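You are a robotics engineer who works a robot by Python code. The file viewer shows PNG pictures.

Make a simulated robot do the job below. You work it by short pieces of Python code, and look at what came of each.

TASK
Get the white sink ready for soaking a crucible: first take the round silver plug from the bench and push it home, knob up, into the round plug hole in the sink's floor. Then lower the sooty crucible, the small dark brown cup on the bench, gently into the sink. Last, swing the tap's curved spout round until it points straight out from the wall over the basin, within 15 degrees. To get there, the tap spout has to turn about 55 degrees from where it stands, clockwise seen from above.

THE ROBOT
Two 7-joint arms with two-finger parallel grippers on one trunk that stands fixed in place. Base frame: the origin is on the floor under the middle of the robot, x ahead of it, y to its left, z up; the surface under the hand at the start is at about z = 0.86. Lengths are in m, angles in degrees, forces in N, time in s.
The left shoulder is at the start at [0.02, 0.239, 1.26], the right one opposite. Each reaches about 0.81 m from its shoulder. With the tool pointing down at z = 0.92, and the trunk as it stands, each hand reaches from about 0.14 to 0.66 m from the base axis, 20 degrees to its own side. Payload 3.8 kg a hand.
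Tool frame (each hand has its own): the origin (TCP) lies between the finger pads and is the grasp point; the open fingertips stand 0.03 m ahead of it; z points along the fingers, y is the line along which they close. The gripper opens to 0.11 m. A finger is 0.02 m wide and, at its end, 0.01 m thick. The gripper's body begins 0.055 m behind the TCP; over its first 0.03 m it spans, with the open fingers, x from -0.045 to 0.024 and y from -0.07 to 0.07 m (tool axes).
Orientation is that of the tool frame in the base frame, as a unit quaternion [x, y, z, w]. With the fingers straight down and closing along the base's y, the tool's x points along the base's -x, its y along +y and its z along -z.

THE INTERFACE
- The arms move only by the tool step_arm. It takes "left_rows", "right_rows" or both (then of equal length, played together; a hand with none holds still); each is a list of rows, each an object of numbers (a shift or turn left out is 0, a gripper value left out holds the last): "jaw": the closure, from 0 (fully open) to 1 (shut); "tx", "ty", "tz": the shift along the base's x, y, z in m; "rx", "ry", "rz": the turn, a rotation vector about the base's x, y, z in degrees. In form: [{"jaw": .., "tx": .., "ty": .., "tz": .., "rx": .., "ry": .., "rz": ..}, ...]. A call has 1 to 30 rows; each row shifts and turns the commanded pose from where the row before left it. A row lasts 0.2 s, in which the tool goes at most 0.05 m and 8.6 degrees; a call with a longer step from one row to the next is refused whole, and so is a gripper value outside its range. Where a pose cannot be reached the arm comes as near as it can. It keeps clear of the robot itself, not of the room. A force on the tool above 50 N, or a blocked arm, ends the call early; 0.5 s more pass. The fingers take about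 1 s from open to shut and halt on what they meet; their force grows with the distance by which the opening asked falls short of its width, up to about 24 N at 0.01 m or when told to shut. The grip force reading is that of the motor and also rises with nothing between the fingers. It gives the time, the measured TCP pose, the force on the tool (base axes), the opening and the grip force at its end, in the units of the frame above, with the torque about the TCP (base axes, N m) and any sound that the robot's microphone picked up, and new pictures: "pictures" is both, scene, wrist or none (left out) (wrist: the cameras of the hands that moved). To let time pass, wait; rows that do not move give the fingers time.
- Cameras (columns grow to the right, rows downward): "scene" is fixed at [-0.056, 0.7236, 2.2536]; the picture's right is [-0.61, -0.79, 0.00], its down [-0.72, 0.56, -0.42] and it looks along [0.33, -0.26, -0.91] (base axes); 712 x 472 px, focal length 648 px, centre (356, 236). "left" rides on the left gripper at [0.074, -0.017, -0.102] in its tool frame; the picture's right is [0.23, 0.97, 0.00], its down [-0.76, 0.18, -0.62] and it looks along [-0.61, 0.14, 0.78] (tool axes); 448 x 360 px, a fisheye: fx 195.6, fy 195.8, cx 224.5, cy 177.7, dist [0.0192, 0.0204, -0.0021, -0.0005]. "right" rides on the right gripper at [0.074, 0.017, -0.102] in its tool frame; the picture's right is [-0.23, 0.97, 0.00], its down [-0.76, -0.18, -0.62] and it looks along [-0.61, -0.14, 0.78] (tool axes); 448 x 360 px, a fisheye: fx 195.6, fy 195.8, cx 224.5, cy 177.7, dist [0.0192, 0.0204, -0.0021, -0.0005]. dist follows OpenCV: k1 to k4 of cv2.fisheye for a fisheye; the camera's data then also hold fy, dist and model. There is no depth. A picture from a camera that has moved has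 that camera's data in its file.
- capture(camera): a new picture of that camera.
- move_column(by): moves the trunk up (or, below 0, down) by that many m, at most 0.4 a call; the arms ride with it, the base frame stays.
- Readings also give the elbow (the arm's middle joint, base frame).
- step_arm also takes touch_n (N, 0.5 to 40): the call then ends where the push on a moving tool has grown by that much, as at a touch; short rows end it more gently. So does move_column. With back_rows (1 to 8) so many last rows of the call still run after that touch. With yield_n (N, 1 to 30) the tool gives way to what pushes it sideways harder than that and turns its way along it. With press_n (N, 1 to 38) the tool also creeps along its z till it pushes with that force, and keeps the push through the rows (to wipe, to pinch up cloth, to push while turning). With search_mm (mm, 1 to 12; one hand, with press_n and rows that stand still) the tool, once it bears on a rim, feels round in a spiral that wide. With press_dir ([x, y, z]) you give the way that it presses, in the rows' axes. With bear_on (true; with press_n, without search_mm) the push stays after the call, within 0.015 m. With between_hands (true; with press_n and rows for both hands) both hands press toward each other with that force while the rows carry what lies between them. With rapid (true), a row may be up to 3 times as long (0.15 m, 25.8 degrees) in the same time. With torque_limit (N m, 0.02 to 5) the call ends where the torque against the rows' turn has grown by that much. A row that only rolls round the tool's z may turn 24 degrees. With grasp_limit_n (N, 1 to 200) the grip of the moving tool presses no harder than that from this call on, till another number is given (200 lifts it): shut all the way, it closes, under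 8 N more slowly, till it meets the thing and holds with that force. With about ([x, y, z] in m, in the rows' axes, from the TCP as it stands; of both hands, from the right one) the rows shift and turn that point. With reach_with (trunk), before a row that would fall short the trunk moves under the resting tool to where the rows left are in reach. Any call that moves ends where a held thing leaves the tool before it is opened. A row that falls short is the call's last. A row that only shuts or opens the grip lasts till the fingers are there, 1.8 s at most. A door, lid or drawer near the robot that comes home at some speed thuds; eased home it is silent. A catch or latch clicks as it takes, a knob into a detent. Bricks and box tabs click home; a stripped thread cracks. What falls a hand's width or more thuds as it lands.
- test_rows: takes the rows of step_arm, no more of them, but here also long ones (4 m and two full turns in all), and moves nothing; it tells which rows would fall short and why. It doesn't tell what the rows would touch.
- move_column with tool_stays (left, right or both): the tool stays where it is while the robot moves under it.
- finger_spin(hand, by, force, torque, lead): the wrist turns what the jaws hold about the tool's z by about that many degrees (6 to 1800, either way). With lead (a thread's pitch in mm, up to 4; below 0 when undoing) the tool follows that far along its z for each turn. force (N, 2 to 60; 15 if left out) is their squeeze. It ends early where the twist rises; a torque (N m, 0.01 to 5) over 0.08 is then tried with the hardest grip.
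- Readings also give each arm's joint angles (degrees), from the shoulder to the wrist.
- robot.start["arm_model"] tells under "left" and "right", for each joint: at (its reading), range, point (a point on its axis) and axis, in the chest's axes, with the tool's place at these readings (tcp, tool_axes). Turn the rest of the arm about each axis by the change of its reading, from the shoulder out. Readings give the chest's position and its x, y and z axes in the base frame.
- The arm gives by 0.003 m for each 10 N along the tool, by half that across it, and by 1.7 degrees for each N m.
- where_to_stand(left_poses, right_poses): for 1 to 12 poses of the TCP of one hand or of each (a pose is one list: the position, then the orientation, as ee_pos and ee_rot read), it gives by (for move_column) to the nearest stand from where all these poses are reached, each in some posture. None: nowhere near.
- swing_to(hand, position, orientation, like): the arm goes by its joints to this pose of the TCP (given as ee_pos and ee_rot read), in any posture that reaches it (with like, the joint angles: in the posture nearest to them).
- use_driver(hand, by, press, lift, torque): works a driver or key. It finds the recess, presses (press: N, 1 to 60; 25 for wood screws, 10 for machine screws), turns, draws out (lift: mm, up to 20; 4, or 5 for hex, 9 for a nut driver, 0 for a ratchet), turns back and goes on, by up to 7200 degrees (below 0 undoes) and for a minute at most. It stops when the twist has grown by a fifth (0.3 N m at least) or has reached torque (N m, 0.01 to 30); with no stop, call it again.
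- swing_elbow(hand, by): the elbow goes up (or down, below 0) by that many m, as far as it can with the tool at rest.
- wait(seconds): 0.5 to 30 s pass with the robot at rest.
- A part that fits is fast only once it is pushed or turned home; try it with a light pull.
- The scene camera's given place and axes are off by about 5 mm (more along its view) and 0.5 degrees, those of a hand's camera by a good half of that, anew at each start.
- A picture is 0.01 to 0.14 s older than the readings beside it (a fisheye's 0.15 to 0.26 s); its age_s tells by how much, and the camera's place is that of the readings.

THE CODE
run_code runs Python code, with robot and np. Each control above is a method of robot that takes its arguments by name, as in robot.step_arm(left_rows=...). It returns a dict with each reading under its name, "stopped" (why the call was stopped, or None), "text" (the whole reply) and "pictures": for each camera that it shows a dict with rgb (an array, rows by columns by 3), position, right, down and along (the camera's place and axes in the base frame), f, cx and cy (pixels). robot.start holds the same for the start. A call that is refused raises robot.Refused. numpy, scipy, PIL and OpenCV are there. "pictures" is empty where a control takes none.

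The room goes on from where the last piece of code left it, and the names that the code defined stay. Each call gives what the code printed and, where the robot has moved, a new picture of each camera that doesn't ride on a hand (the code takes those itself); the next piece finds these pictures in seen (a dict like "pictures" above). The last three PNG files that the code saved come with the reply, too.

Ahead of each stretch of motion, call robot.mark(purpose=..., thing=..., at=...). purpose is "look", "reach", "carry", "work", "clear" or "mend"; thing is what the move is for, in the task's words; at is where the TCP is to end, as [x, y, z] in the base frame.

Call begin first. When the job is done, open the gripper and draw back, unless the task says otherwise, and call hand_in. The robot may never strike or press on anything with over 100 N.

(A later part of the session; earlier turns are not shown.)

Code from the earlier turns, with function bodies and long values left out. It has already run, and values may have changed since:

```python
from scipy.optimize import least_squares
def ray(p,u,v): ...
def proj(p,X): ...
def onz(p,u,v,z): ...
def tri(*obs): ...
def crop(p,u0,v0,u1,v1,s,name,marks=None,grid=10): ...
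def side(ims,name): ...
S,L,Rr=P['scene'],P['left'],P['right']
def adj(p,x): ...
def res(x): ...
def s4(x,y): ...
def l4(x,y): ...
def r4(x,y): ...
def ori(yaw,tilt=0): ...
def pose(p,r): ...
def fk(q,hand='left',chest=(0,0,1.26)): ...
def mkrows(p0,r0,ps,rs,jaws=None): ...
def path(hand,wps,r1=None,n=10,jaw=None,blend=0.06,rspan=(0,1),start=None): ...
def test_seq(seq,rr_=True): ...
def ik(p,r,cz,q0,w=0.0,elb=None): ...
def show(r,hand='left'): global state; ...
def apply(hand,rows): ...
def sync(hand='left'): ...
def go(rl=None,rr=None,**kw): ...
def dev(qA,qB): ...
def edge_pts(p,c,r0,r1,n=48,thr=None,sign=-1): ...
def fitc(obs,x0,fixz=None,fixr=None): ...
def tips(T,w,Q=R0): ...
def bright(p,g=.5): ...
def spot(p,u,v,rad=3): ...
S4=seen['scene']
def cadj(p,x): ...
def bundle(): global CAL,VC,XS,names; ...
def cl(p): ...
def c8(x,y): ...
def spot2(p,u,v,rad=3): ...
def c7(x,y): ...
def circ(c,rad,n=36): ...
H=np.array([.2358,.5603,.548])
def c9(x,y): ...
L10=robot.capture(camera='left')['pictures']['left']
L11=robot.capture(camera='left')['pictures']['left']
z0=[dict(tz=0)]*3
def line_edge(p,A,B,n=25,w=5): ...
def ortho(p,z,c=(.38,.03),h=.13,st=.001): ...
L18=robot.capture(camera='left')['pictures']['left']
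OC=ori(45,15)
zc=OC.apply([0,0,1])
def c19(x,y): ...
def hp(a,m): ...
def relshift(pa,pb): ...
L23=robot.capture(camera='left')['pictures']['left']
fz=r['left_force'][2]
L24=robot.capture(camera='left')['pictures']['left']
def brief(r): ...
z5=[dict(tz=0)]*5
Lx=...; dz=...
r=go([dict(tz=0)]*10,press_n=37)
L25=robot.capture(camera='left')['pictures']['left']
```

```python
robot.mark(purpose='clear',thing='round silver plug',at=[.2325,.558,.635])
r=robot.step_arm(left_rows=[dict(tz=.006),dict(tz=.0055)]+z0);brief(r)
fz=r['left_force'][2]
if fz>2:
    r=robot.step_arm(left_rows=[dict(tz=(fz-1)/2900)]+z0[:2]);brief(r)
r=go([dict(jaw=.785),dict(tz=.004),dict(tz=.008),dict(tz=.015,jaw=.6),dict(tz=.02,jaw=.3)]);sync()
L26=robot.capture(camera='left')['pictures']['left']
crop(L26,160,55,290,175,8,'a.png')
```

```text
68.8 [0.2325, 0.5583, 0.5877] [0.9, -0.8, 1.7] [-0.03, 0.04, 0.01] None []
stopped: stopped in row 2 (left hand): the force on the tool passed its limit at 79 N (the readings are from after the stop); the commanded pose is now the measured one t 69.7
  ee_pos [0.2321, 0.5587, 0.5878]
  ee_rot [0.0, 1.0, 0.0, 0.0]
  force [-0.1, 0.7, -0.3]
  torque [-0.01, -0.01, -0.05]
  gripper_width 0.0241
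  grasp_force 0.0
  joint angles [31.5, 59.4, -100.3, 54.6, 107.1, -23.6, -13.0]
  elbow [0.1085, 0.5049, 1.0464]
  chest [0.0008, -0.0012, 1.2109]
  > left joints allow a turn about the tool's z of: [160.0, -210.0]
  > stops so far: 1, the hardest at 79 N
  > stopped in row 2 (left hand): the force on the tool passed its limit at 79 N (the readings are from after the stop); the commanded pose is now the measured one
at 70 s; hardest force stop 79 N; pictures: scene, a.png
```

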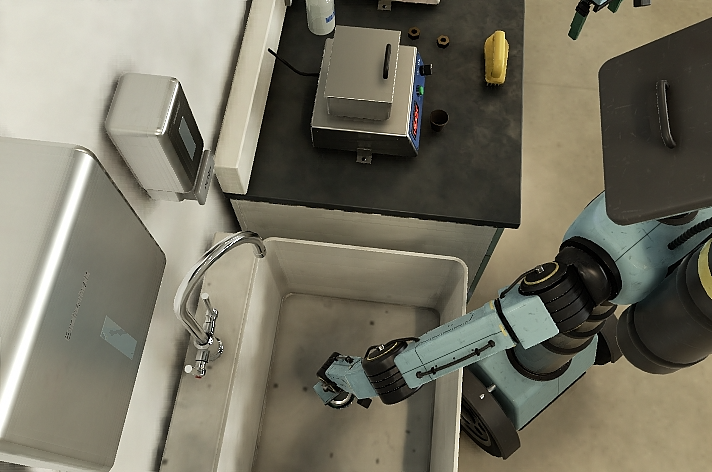

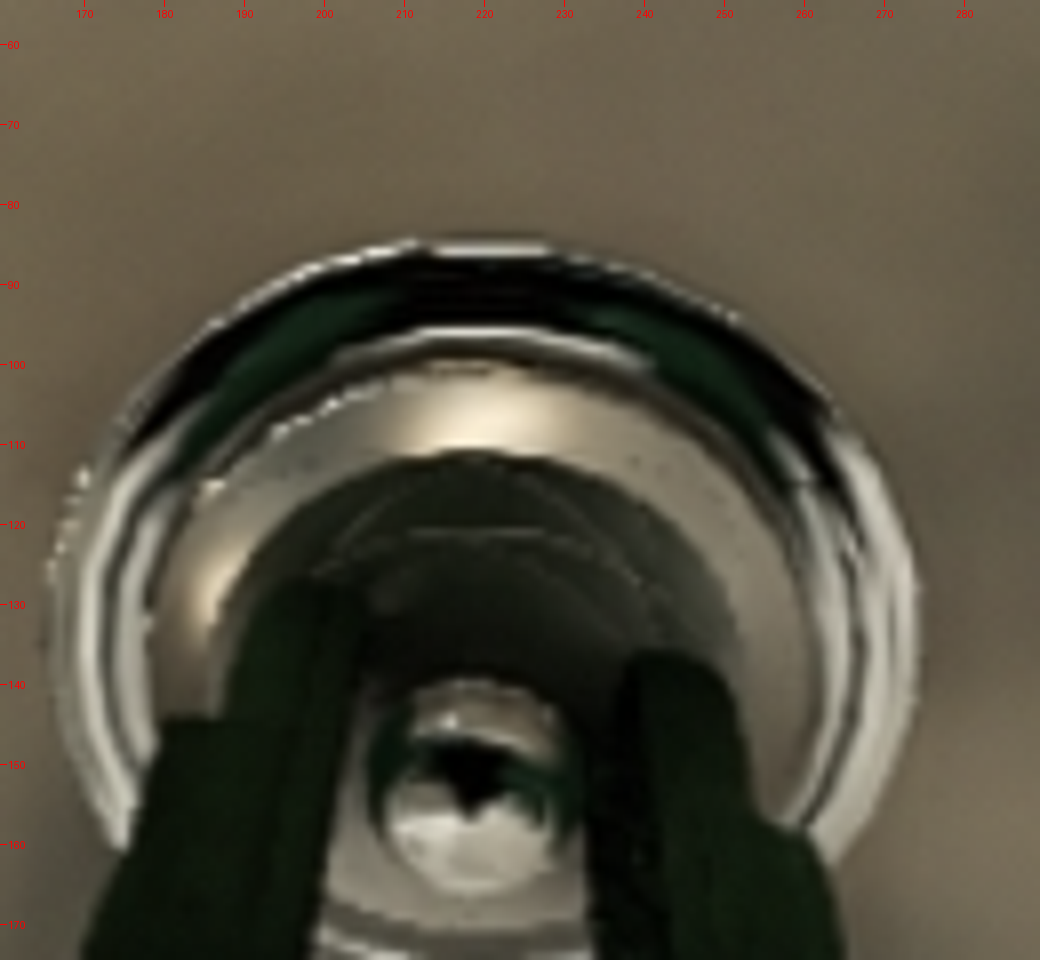

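```python
r=go([dict(tz=.002),dict(tz=.005),dict(tz=.01),dict(tz=.015),dict(tz=.018,jaw=.3)]);sync()
L26=robot.capture(camera='left')['pictures']['left']
crop(L26,160,55,290,175,8,'a.png')
```

```text
stopped: None t 71.4
  ee_pos [0.232, 0.5571, 0.6378]
  ee_rot [-0.001, 1.0, -0.001, -0.001]
  force [-0.3, -0.9, -0.7]
  torque [0.0, -0.05, 0.0]
  gripper_width 0.0769
  grasp_force 0.1
  joint angles [38.8, 69.2, -104.4, 70.1, 94.8, -25.3, 0.4]
  elbow [0.1033, 0.5285, 1.093]
  chest [0.0007, -0.0013, 1.2109]
  > left joints allow a turn about the tool's z of: [170.0, -170.0]
  > stops so far: 1, the hardest at 79 N
at 71 s; pictures: scene, a.png
```

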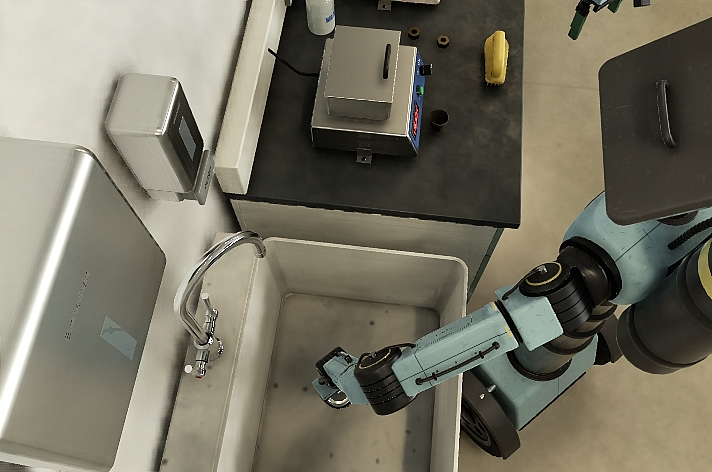

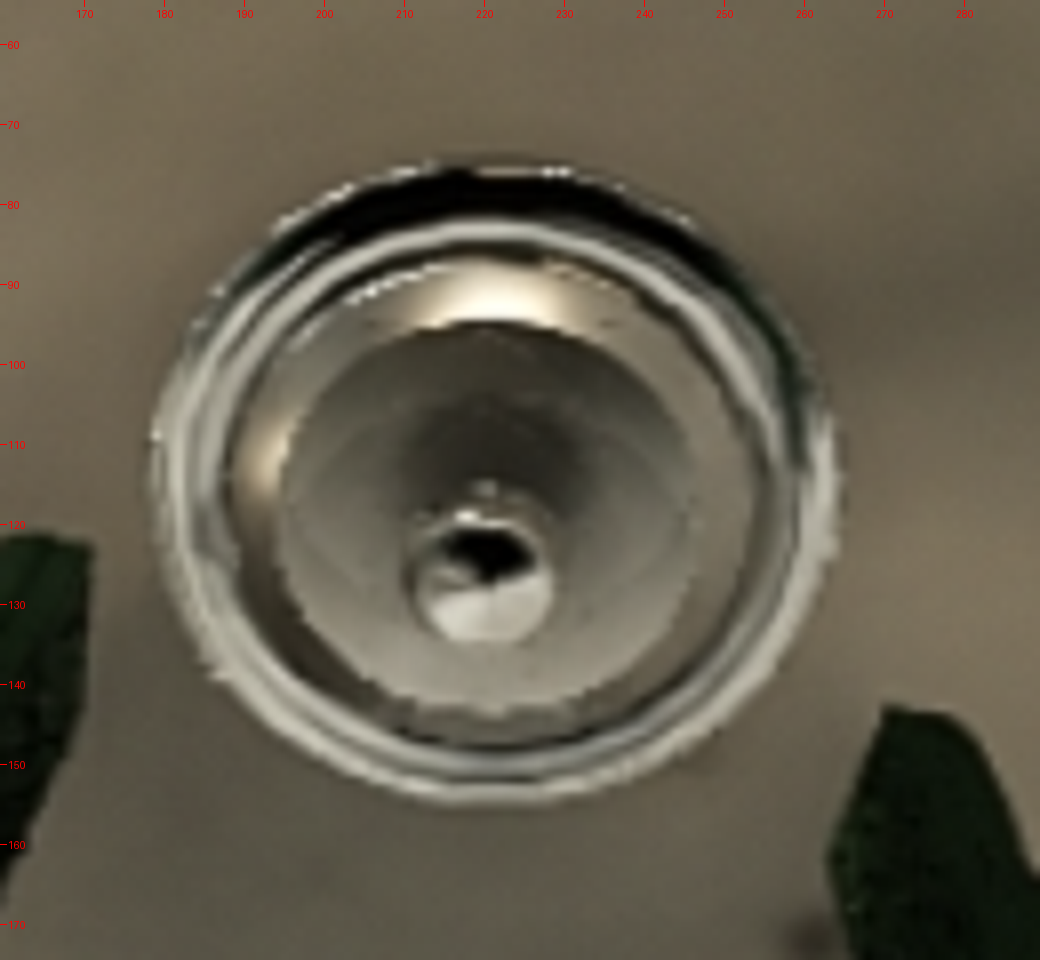

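```python
C=np.array([.5537,-.0137,.898]);pre=C-.08*zc
W=[[.245,.54,.78],[.31,.42,.985],[.44,.04,1.0],pre]
rl=path('left',W,OC,n=24,blend=.10,rspan=(.2,.85))
t=robot.test_rows(left_rows=rl)['text'];print(t)
if 'short' not in t:
    robot.mark(purpose='reach',thing='sooty crucible',at=[float(x) for x in C])
    r=go(rl)
    L27=robot.capture(camera='left')['pictures']['left'];R27=robot.capture(camera='right')['pictures']['right']
    crop(bright(L27,.7),0,0,448,240,3,'a.png',grid=20)
    crop(bright(L27,.6),170,70,280,180,9,'b.png',marks=proj(cl(L27),circ([.5537,-.0137,.8986],.022)))
    crop(R27,224,0,448,224,4,'c.png',grid=20)
```

```text
every row is in reach
stopped: None t 76.6
  ee_pos [0.5386, -0.0261, 0.9745]
  ee_rot [-0.379, 0.916, 0.054, 0.119]
  force [-0.5, -1.2, -0.4]
  torque [0.02, 0.0, -0.04]
  gripper_width 0.0769
  grasp_force 0.1
  joint angles [82.0, -4.4, -86.9, 57.0, 67.0, -93.5, 105.9]
  elbow [0.3369, 0.1822, 1.1683]
  chest [0.0008, -0.0013, 1.211]
  > left joints allow a turn about the tool's z of: [280.0, -70.0]
  > stops so far: 1, the hardest at 79 N
at 77 s; pictures: scene, a.png, b.png, c.png
```

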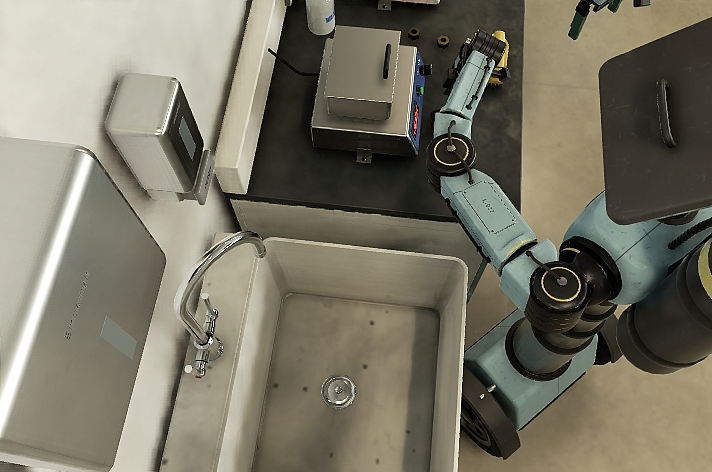

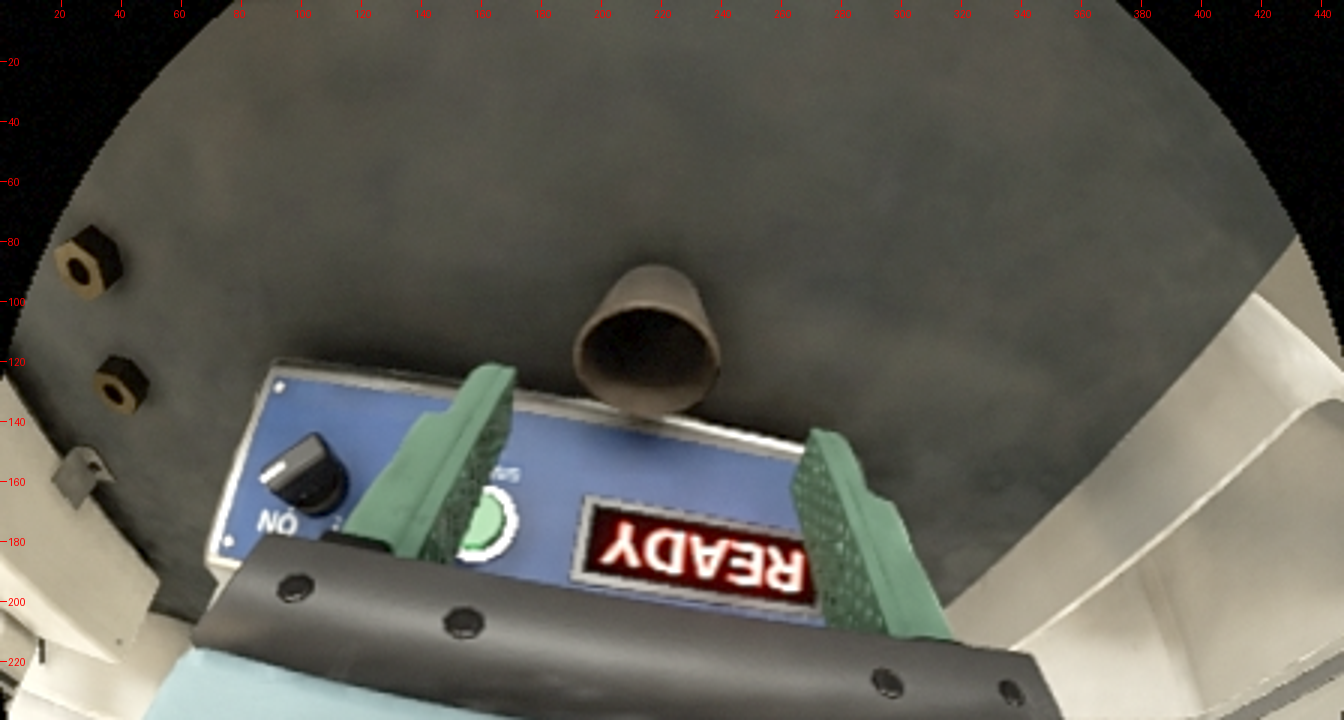

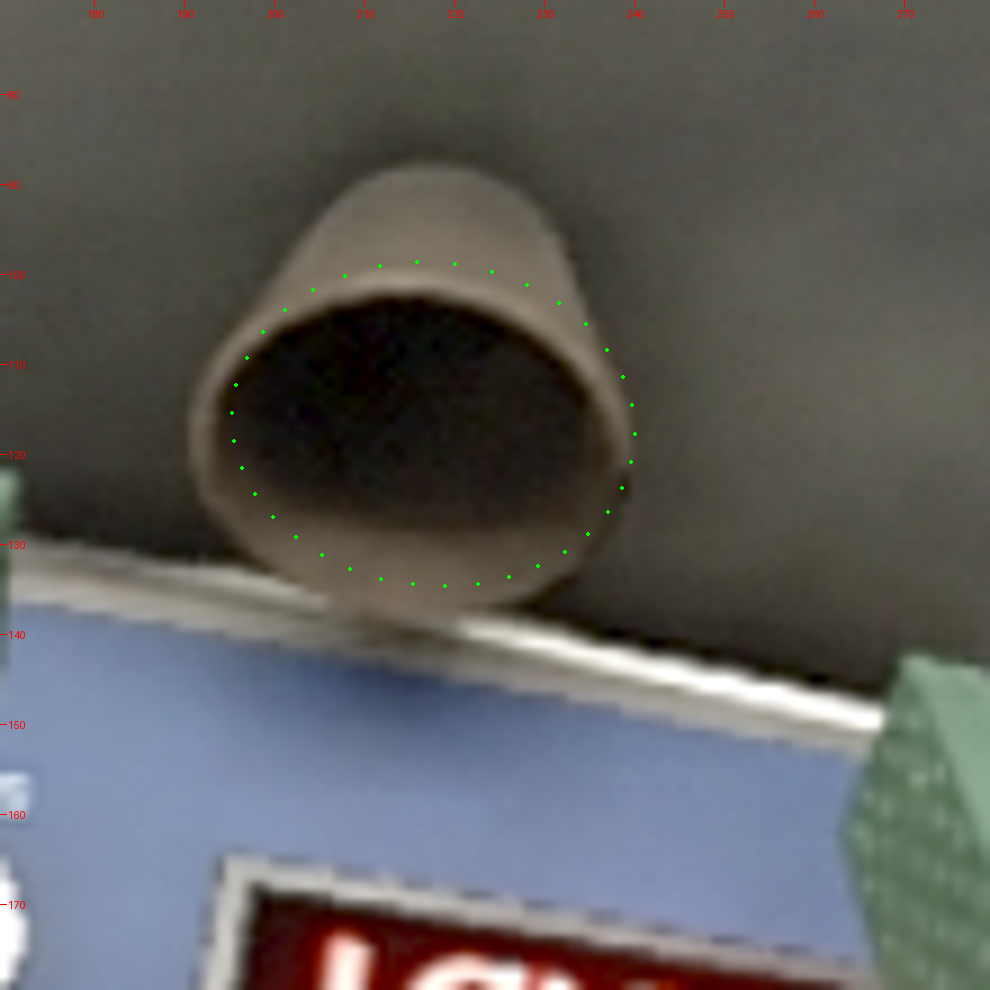

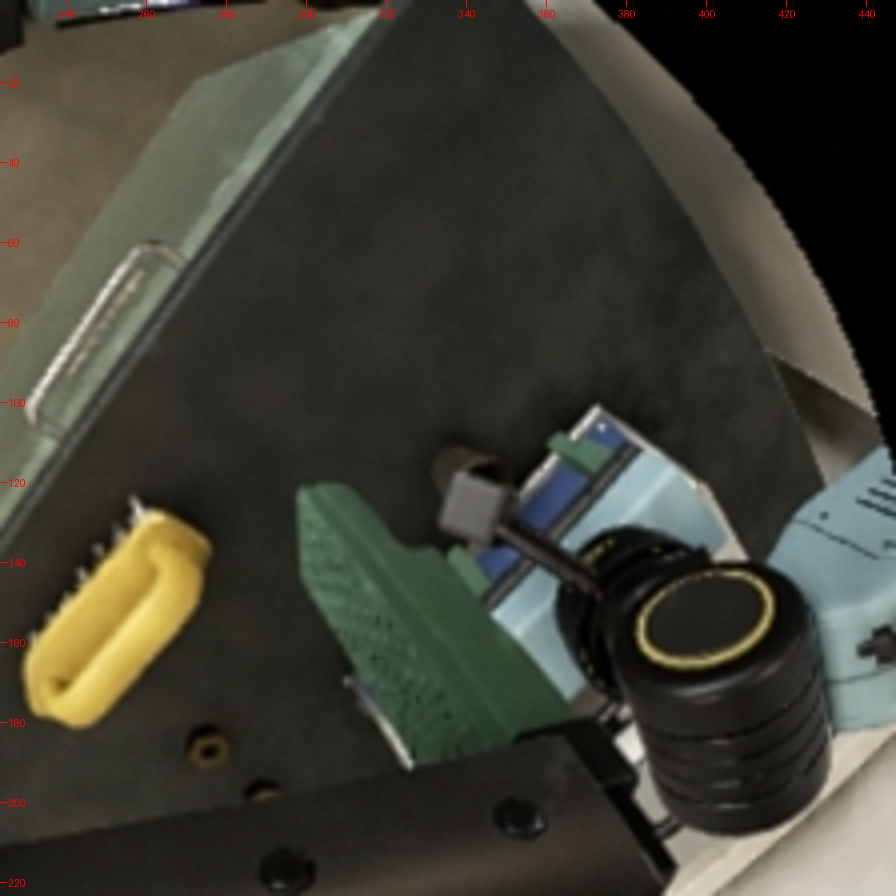

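```python
def c27(x,y):return(170+x/9-.5,70+y/9-.5)
Er=np.array([c27(*p) for p in[(188,430),(205,370),(260,312),(330,282),(410,272),(490,285),(570,330),(620,390),(634,450),(618,520),(570,575),(500,608),(420,620),(330,605),(260,570),(205,505)]])
for z in[.896,.899,.902,.905]:print(z,fitc([(cl(L27),Er)],[.55,-.014,z,.023],fixz=z))
Ebt=np.array([c27(*p) for p in[(345,192),(380,170),(425,160),(470,166),(515,185),(545,215)]])
print(fitc([(cl(L27),Ebt)],[.55,-.014,.86,.015],fixz=.86))
Xr=tri((cl(L27),215.2,119.3),(VC['S'],438.7,116.8),(VC['R'],224.5,129),(VC['L2'],96.8,151.2),(VC['R2'],334.5,115.5));print(Xr)
dial=tri((cl(L27),97,153),(VC['S'],430,69),(VC['R'],214,176));print(dial)
Cc=np.array([.5555,-.0155,.899])
for n,X in dict(green=XS['green'],dial=dial[0],low=[.5147,.089,.8774],top=XS['appc'],lid=[.5868,.1215,1.0406]).items():print(n,OC.inv().apply(np.array(X)-Cc))
```

```text
0.896 (array([ 0.559 , -0.0108,  0.8965,  0.0249]), np.float64(0.26))
0.899 (array([ 0.5575, -0.0126,  0.9009,  0.0244]), np.float64(0.25))
0.902 (array([ 0.556 , -0.0143,  0.902 ,  0.0239]), np.float64(0.25))
0.905 (array([ 0.5546, -0.016 ,  0.9047,  0.0235]), np.float64(0.24))
(array([ 0.5567, -0.0131,  0.862 ,  0.016 ]), np.float64(0.07))
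(array([ 0.554 , -0.0138,  0.8987]), [0.0024, 0.0003, 0.0022, 0.0007, 0.0002])
(array([ 0.6602, -0.0703,  0.9385]), [0.0019, 0.0025, 0.0022])
green [-0.0593 -0.0485 -0.02  ]
dial [-0.0443 -0.1128 -0.029 ]
low [-0.0379  0.1027  0.0325]
top [-0.0897  0.1044 -0.0339]
lid [-0.1516  0.0747 -0.106 ]
at 77 s; pictures: none, as the robot has not moved
```

```python
sync()
C=np.array([.5563,-.0137,.899])
robot.mark(purpose='reach',thing='sooty crucible',at=[float(x) for x in C])
r=go(path('left',[C],n=6)+[dict(tz=0)])
if not r['stopped']:
    r=go([dict(jaw=1.0),dict(tz=0)],grasp_limit_n=10)
L28=robot.capture(camera='left')['pictures']['left'];TC=np.array(r['left_ee_pos'])
crop(bright(L28,.7),0,0,448,240,3,'a.png',grid=20)
```

```text
stopped: None t 78.2
  ee_pos [0.5569, -0.0155, 0.8989]
  ee_rot [-0.379, 0.916, 0.052, 0.12]
  force [0.0, -0.6, -0.5]
  torque [0.0, -0.01, 0.0]
  gripper_width 0.0769
  grasp_force 0.0
  joint angles [76.4, -6.9, -91.4, 46.5, 65.0, -83.9, 101.2]
  elbow [0.3263, 0.1693, 1.135]
  chest [0.0008, -0.0012, 1.2106]
  > left joints allow a turn about the tool's z of: [270.0, -70.0]
  > stops so far: 1, the hardest at 79 N
stopped: None t 80.4
  ee_pos [0.5568, -0.0154, 0.899]
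  ee_rot [-0.379, 0.916, 0.052, 0.12]
  force [-0.4, 0.0, -0.5]
  torque [0.02, -0.02, 0.0]
  gripper_width 0.0467
  grasp_force 8.9
  joint angles [76.4, -6.8, -91.4, 46.6, 65.0, -84.0, 101.3]
  elbow [0.3273, 0.1726, 1.1339]
  chest [0.0008, -0.0012, 1.2106]
  > left joints allow a turn about the tool's z of: [270.0, -70.0]
  > stops so far: 1, the hardest at 79 N
at 80 s; pictures: scene, a.png
```

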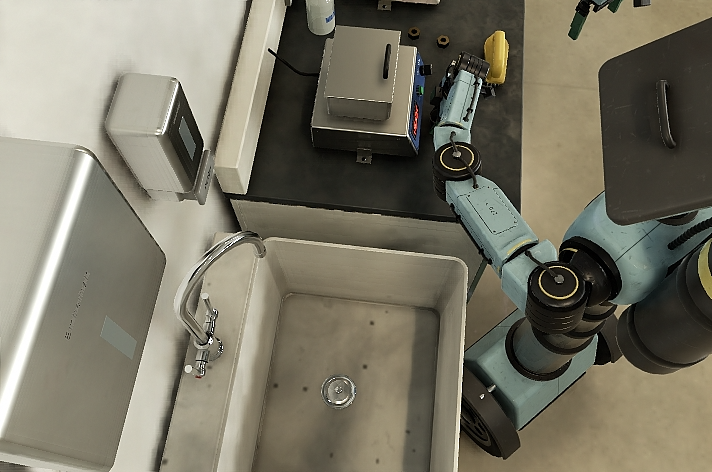

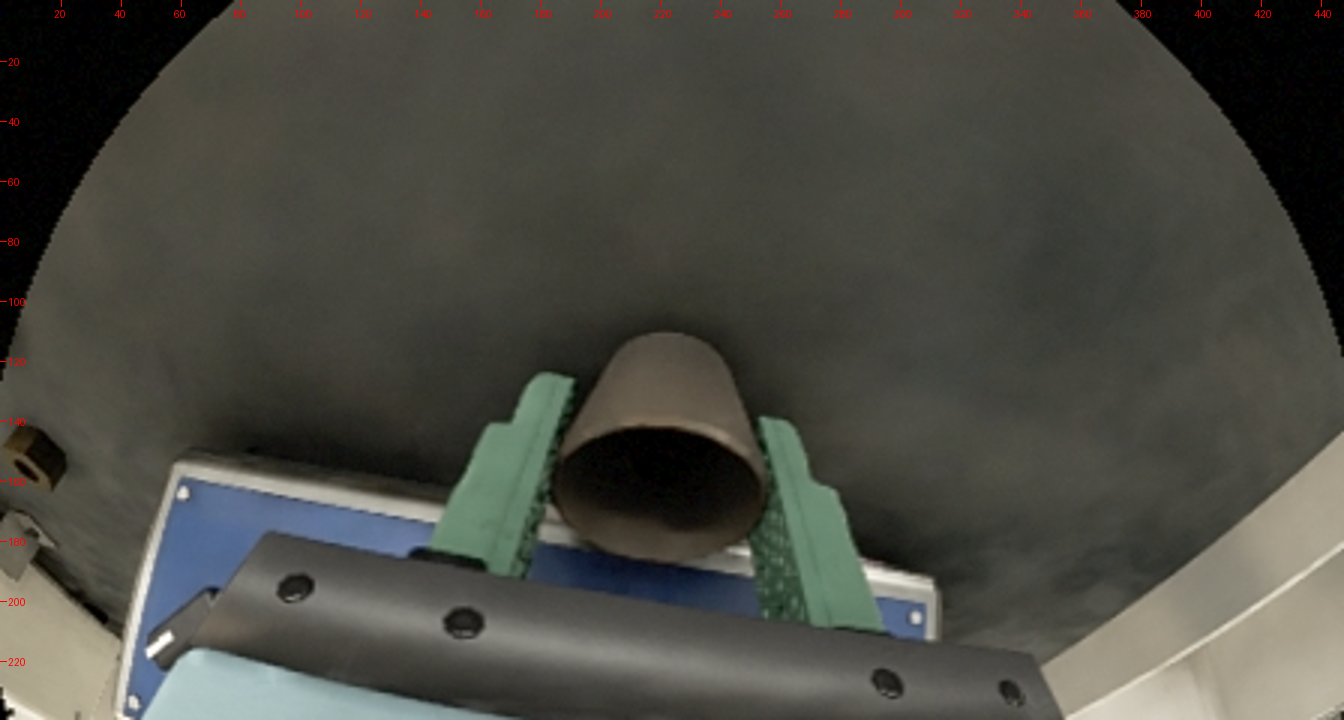

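```python
W=[[.535,-.035,.978],[.41,.05,.985],[.315,.44,.975],[.30,.47,.80],[.30,.47,.612]]
rl=path('left',W,n=30,blend=.09)
t=robot.test_rows(left_rows=rl)['text'];print(t,max(np.linalg.norm([w['tx'],w['ty'],w['tz']]) for w in rl))
if 'short' not in t:
    robot.mark(purpose='carry',thing='sooty crucible',at=[.30,.47,.59])
    r=go(rl)
    L29=robot.capture(camera='left')['pictures']['left']
    crop(bright(L29,.7),0,0,448,240,3,'a.png',grid=20)
    u,v=proj(cl(L29),H).astype(int);crop(L29,u-55,v-55,u+55,v+55,9,'b.png')
```

```text
every row is in reach 0.03350453809037558
stopped: None t 86.8
  ee_pos [0.3, 0.4683, 0.6131]
  ee_rot [-0.379, 0.916, 0.052, 0.12]
  force [0.6, 0.6, -0.4]
  torque [0.02, 0.02, 0.03]
  gripper_width 0.0467
  grasp_force 8.4
  joint angles [44.2, 58.1, -110.8, 78.3, 34.8, -31.3, 111.3]
  elbow [0.1478, 0.4979, 1.0649]
  chest [0.0008, -0.0012, 1.2109]
  > left joints allow a turn about the tool's z of: [310.0, -260.0]
  > stops so far: 1, the hardest at 79 N
at 87 s; pictures: scene, a.png, b.png
```

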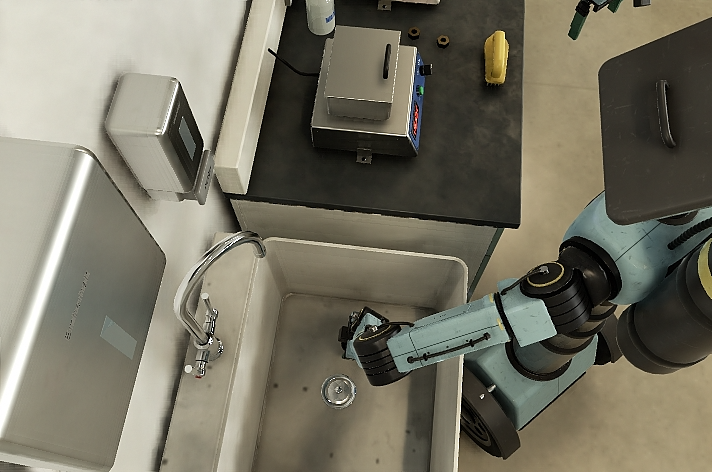

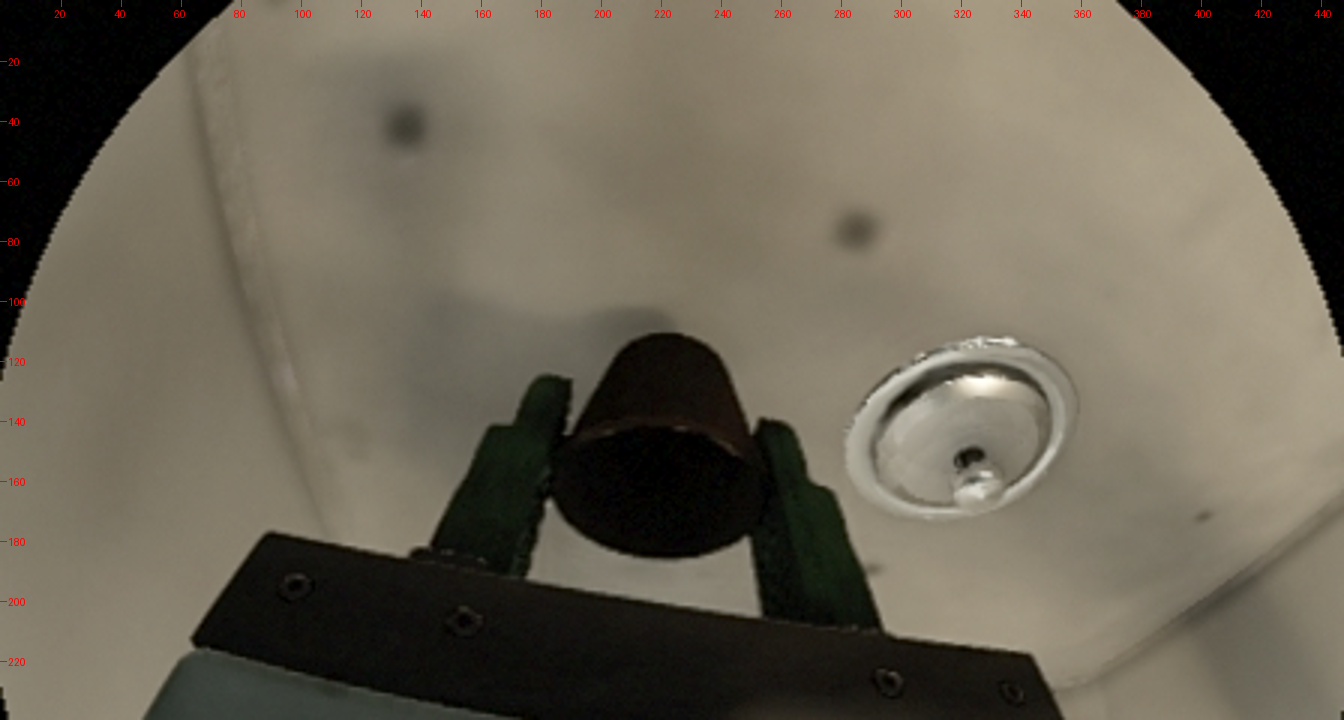

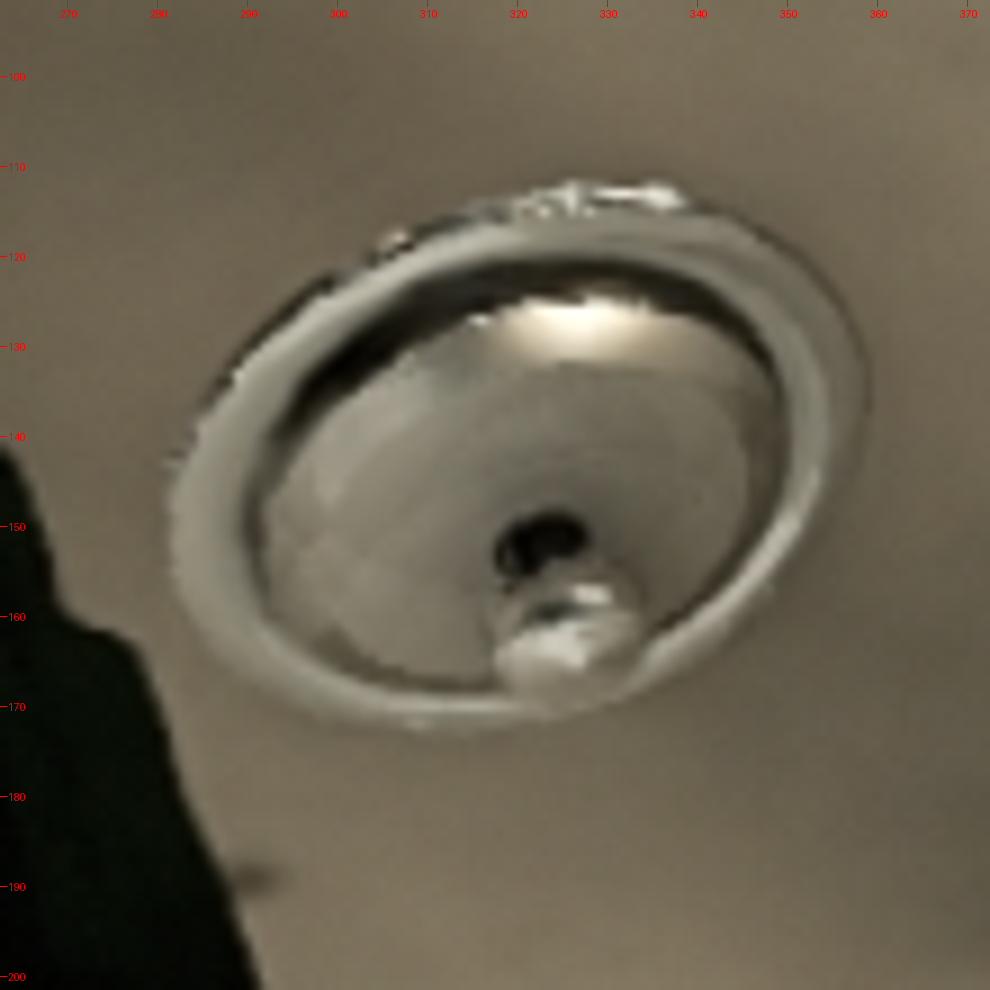

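```python
r=go([dict(tz=-.005)]*2+[dict(tz=-.004),dict(tz=-.002)]+[dict(tz=-.0012)]*14,touch_n=2.5)
L30=robot.capture(camera='left')['pictures']['left']
crop(bright(L30,.7),0,0,448,240,3,'a.png',grid=20)
crop(seen['scene'],160,215,290,390,7,'b.png')
```

```text
stopped: stopped in row 12 (left hand): the force on the tool changed by as much as was asked; the commanded pose now lies on the row's line, as far along as the tool got t 89.7
  ee_pos [0.3015, 0.4673, 0.5888]
  ee_rot [-0.379, 0.916, 0.052, 0.12]
  force [-0.3, 0.1, 0.9]
  torque [-0.01, 0.0, 0.01]
  gripper_width 0.0467
  grasp_force 9.2
  joint angles [41.4, 53.9, -110.2, 71.2, 35.6, -28.3, 110.9]
  elbow [0.1507, 0.4836, 1.0445]
  chest [0.0008, -0.0012, 1.2109]
  > left joints allow a turn about the tool's z of: [320.0, -250.0]
  > stops so far: 1, the hardest at 79 N
  > stopped in row 12 (left hand): the force on the tool changed by as much as was asked; the commanded pose now lies on the row's line, as far along as the tool got
at 90 s; pictures: scene, a.png, b.png
```

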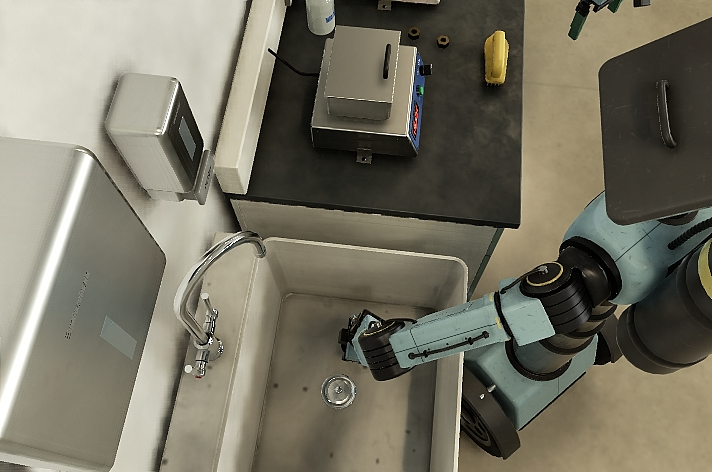

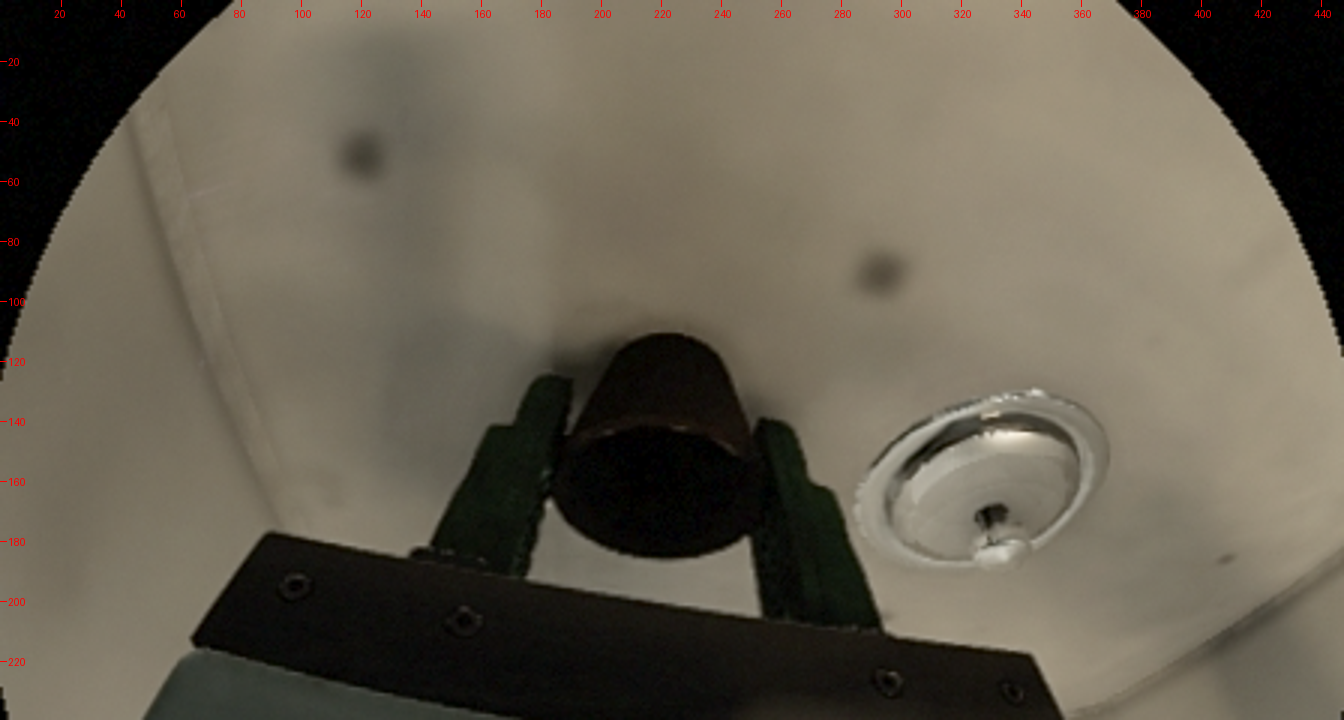

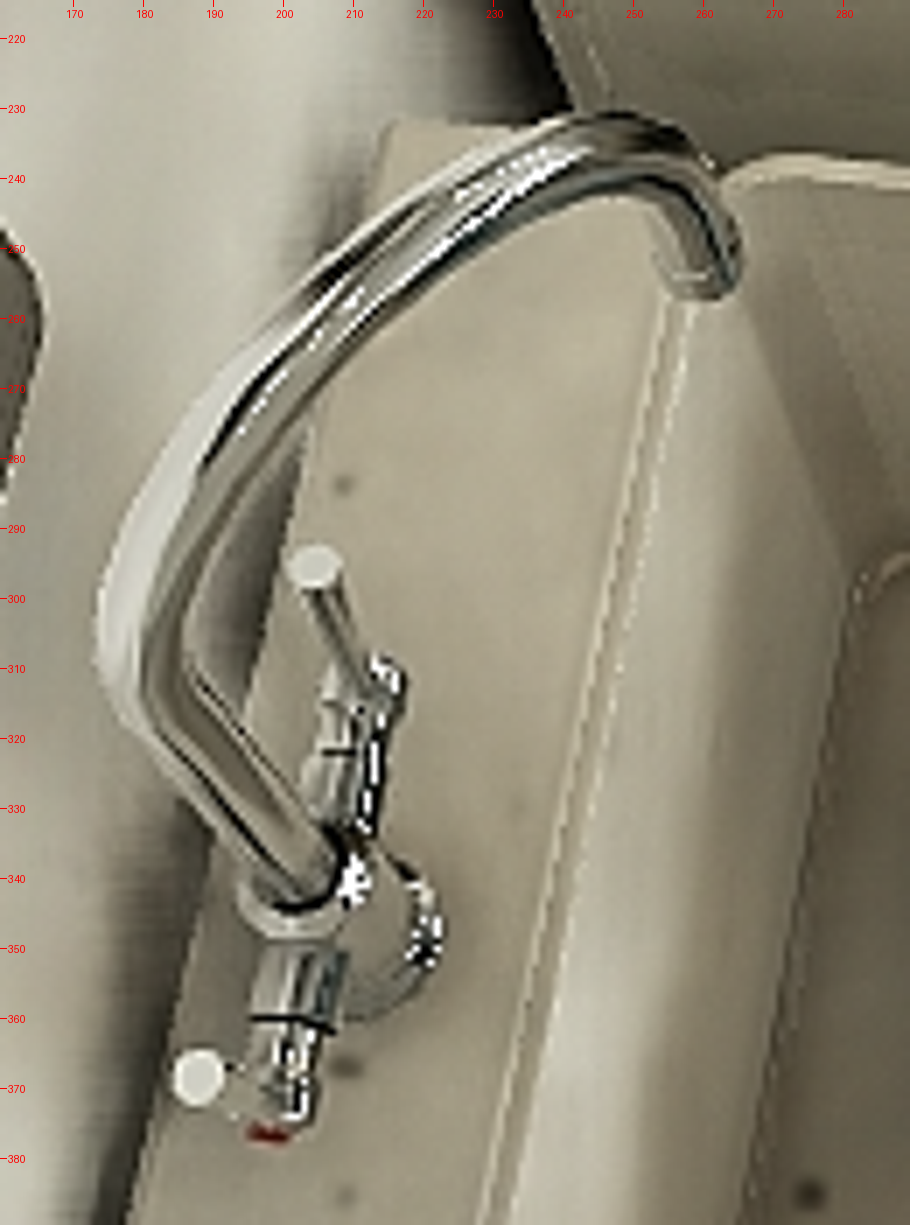

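```python
def cs(x,y):return(160+x/7-.5,215+y/7-.5)
cS=[cs(*p) for p in[(295,868),(240,795),(180,725),(143,665),(143,590),(175,500),(245,395),(330,305),(440,225),(530,175),(610,153),(660,170),(692,220),(698,258)]]
cL=[l4(*p) for p in[(990,522),(1030,570),(1075,630),(1103,680),(1107,715),(1088,750),(895,765),(850,745),(800,710),(765,668),(748,625),(746,590)]]
cL2=[(x/3-.5,y/3-.5) for x,y in[(1190,528),(1240,588),(1290,655),(1325,708),(1118,637),(1140,680),(1158,712)]]
def spout(x,n=80):
    ax,ay,ph,Ra,zc_,zt=x[:6];d=np.array([np.cos(ph),np.sin(ph),0]);A=np.array([ax,ay,0]);Z=np.array([0,0,1.])
    P_=[A+Z*z for z in np.linspace(.9,zc_,n)]+[A+d*(Ra-Ra*np.cos(t))+Z*(zc_+Ra*np.sin(t)) for t in np.linspace(0,np.pi,2*n)[1:]]+[A+d*2*Ra+Z*z for z in np.linspace(zc_,zt,n//2)[1:]]
    return np.array(P_)
def dcurve(U,q):
    a,b=U[:-1],U[1:];d=b-a;t=np.clip(((q-a)*d).sum(1)/np.maximum((d*d).sum(1),1e-9),0,1);return np.linalg.norm(a+t[:,None]*d-q,axis=1).min()
def rs(x):
    Pn=spout(x);r=[]
    for p,c,tip in[(VC['S'],cS,cS[-1]),(VC['L'],cL,cL[-1]),(VC['L2'],cL2,cL2[4])]:
        U=proj(p,Pn);r+=[dcurve(U,np.array(q)) for q in c]+list(U[-1]-tip)
    return r
o=least_squares(rs,[.428,.757,np.radians(-79),.097,1.09,1.04],x_scale=.01);SP=o.x;print(SP,np.degrees(SP[2]),np.std(o.fun))
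a=onz(VC['S'],*s4(420,280),.853);b=onz(VC['S'],*s4(262,1080),.853);wd=(b-a)/np.linalg.norm(b-a);print('ledge',a,b,np.degrees(np.arctan2(wd[1],wd[0]))+90-360)
a=onz(VC['L'],*l4(640,565),.853);b=onz(VC['L'],*l4(1205,278),.853);wd=(b-a)/np.linalg.norm(b-a);print('ledgeL',a,b,np.degrees(np.arctan2(wd[1],wd[0]))+90-360)
print('levers',tri((VC['S'],*cs(313,566)),(VC['L2'],1156/3-.5,605/3-.5)),tri((VC['S'],*cs(198,1077)),(VC['L2'],1287/3-.5,530/3-.5),(VC['L'],*l4(1113,509))))
side([crop(S4,0,40,300,472,3,None,marks=proj(VC['S'],spout(SP,10)),grid=20),crop(L,220,100,448,360,4,None,marks=proj(VC['L'],spout(SP,10)),grid=20)],'a.png')
```

```text
[ 0.4282  0.753  -1.404   0.0959  1.107   1.0607] -80.44451768105473 0.7039998074745693
ledge [0.52   0.5719 0.853 ] [0.2109 0.8812 0.853 ] -135.01469889176144
ledgeL [0.5652 0.5222 0.853 ] [0.1924 0.8951 0.853 ] -135.0072512389241
levers (array([0.4791, 0.6997, 0.9922]), [0.0002, 0.0002]) (array([0.3722, 0.8046, 0.992 ]), [0.0012, 0.0013, 0.0022])
at 90 s; pictures: a.png
```

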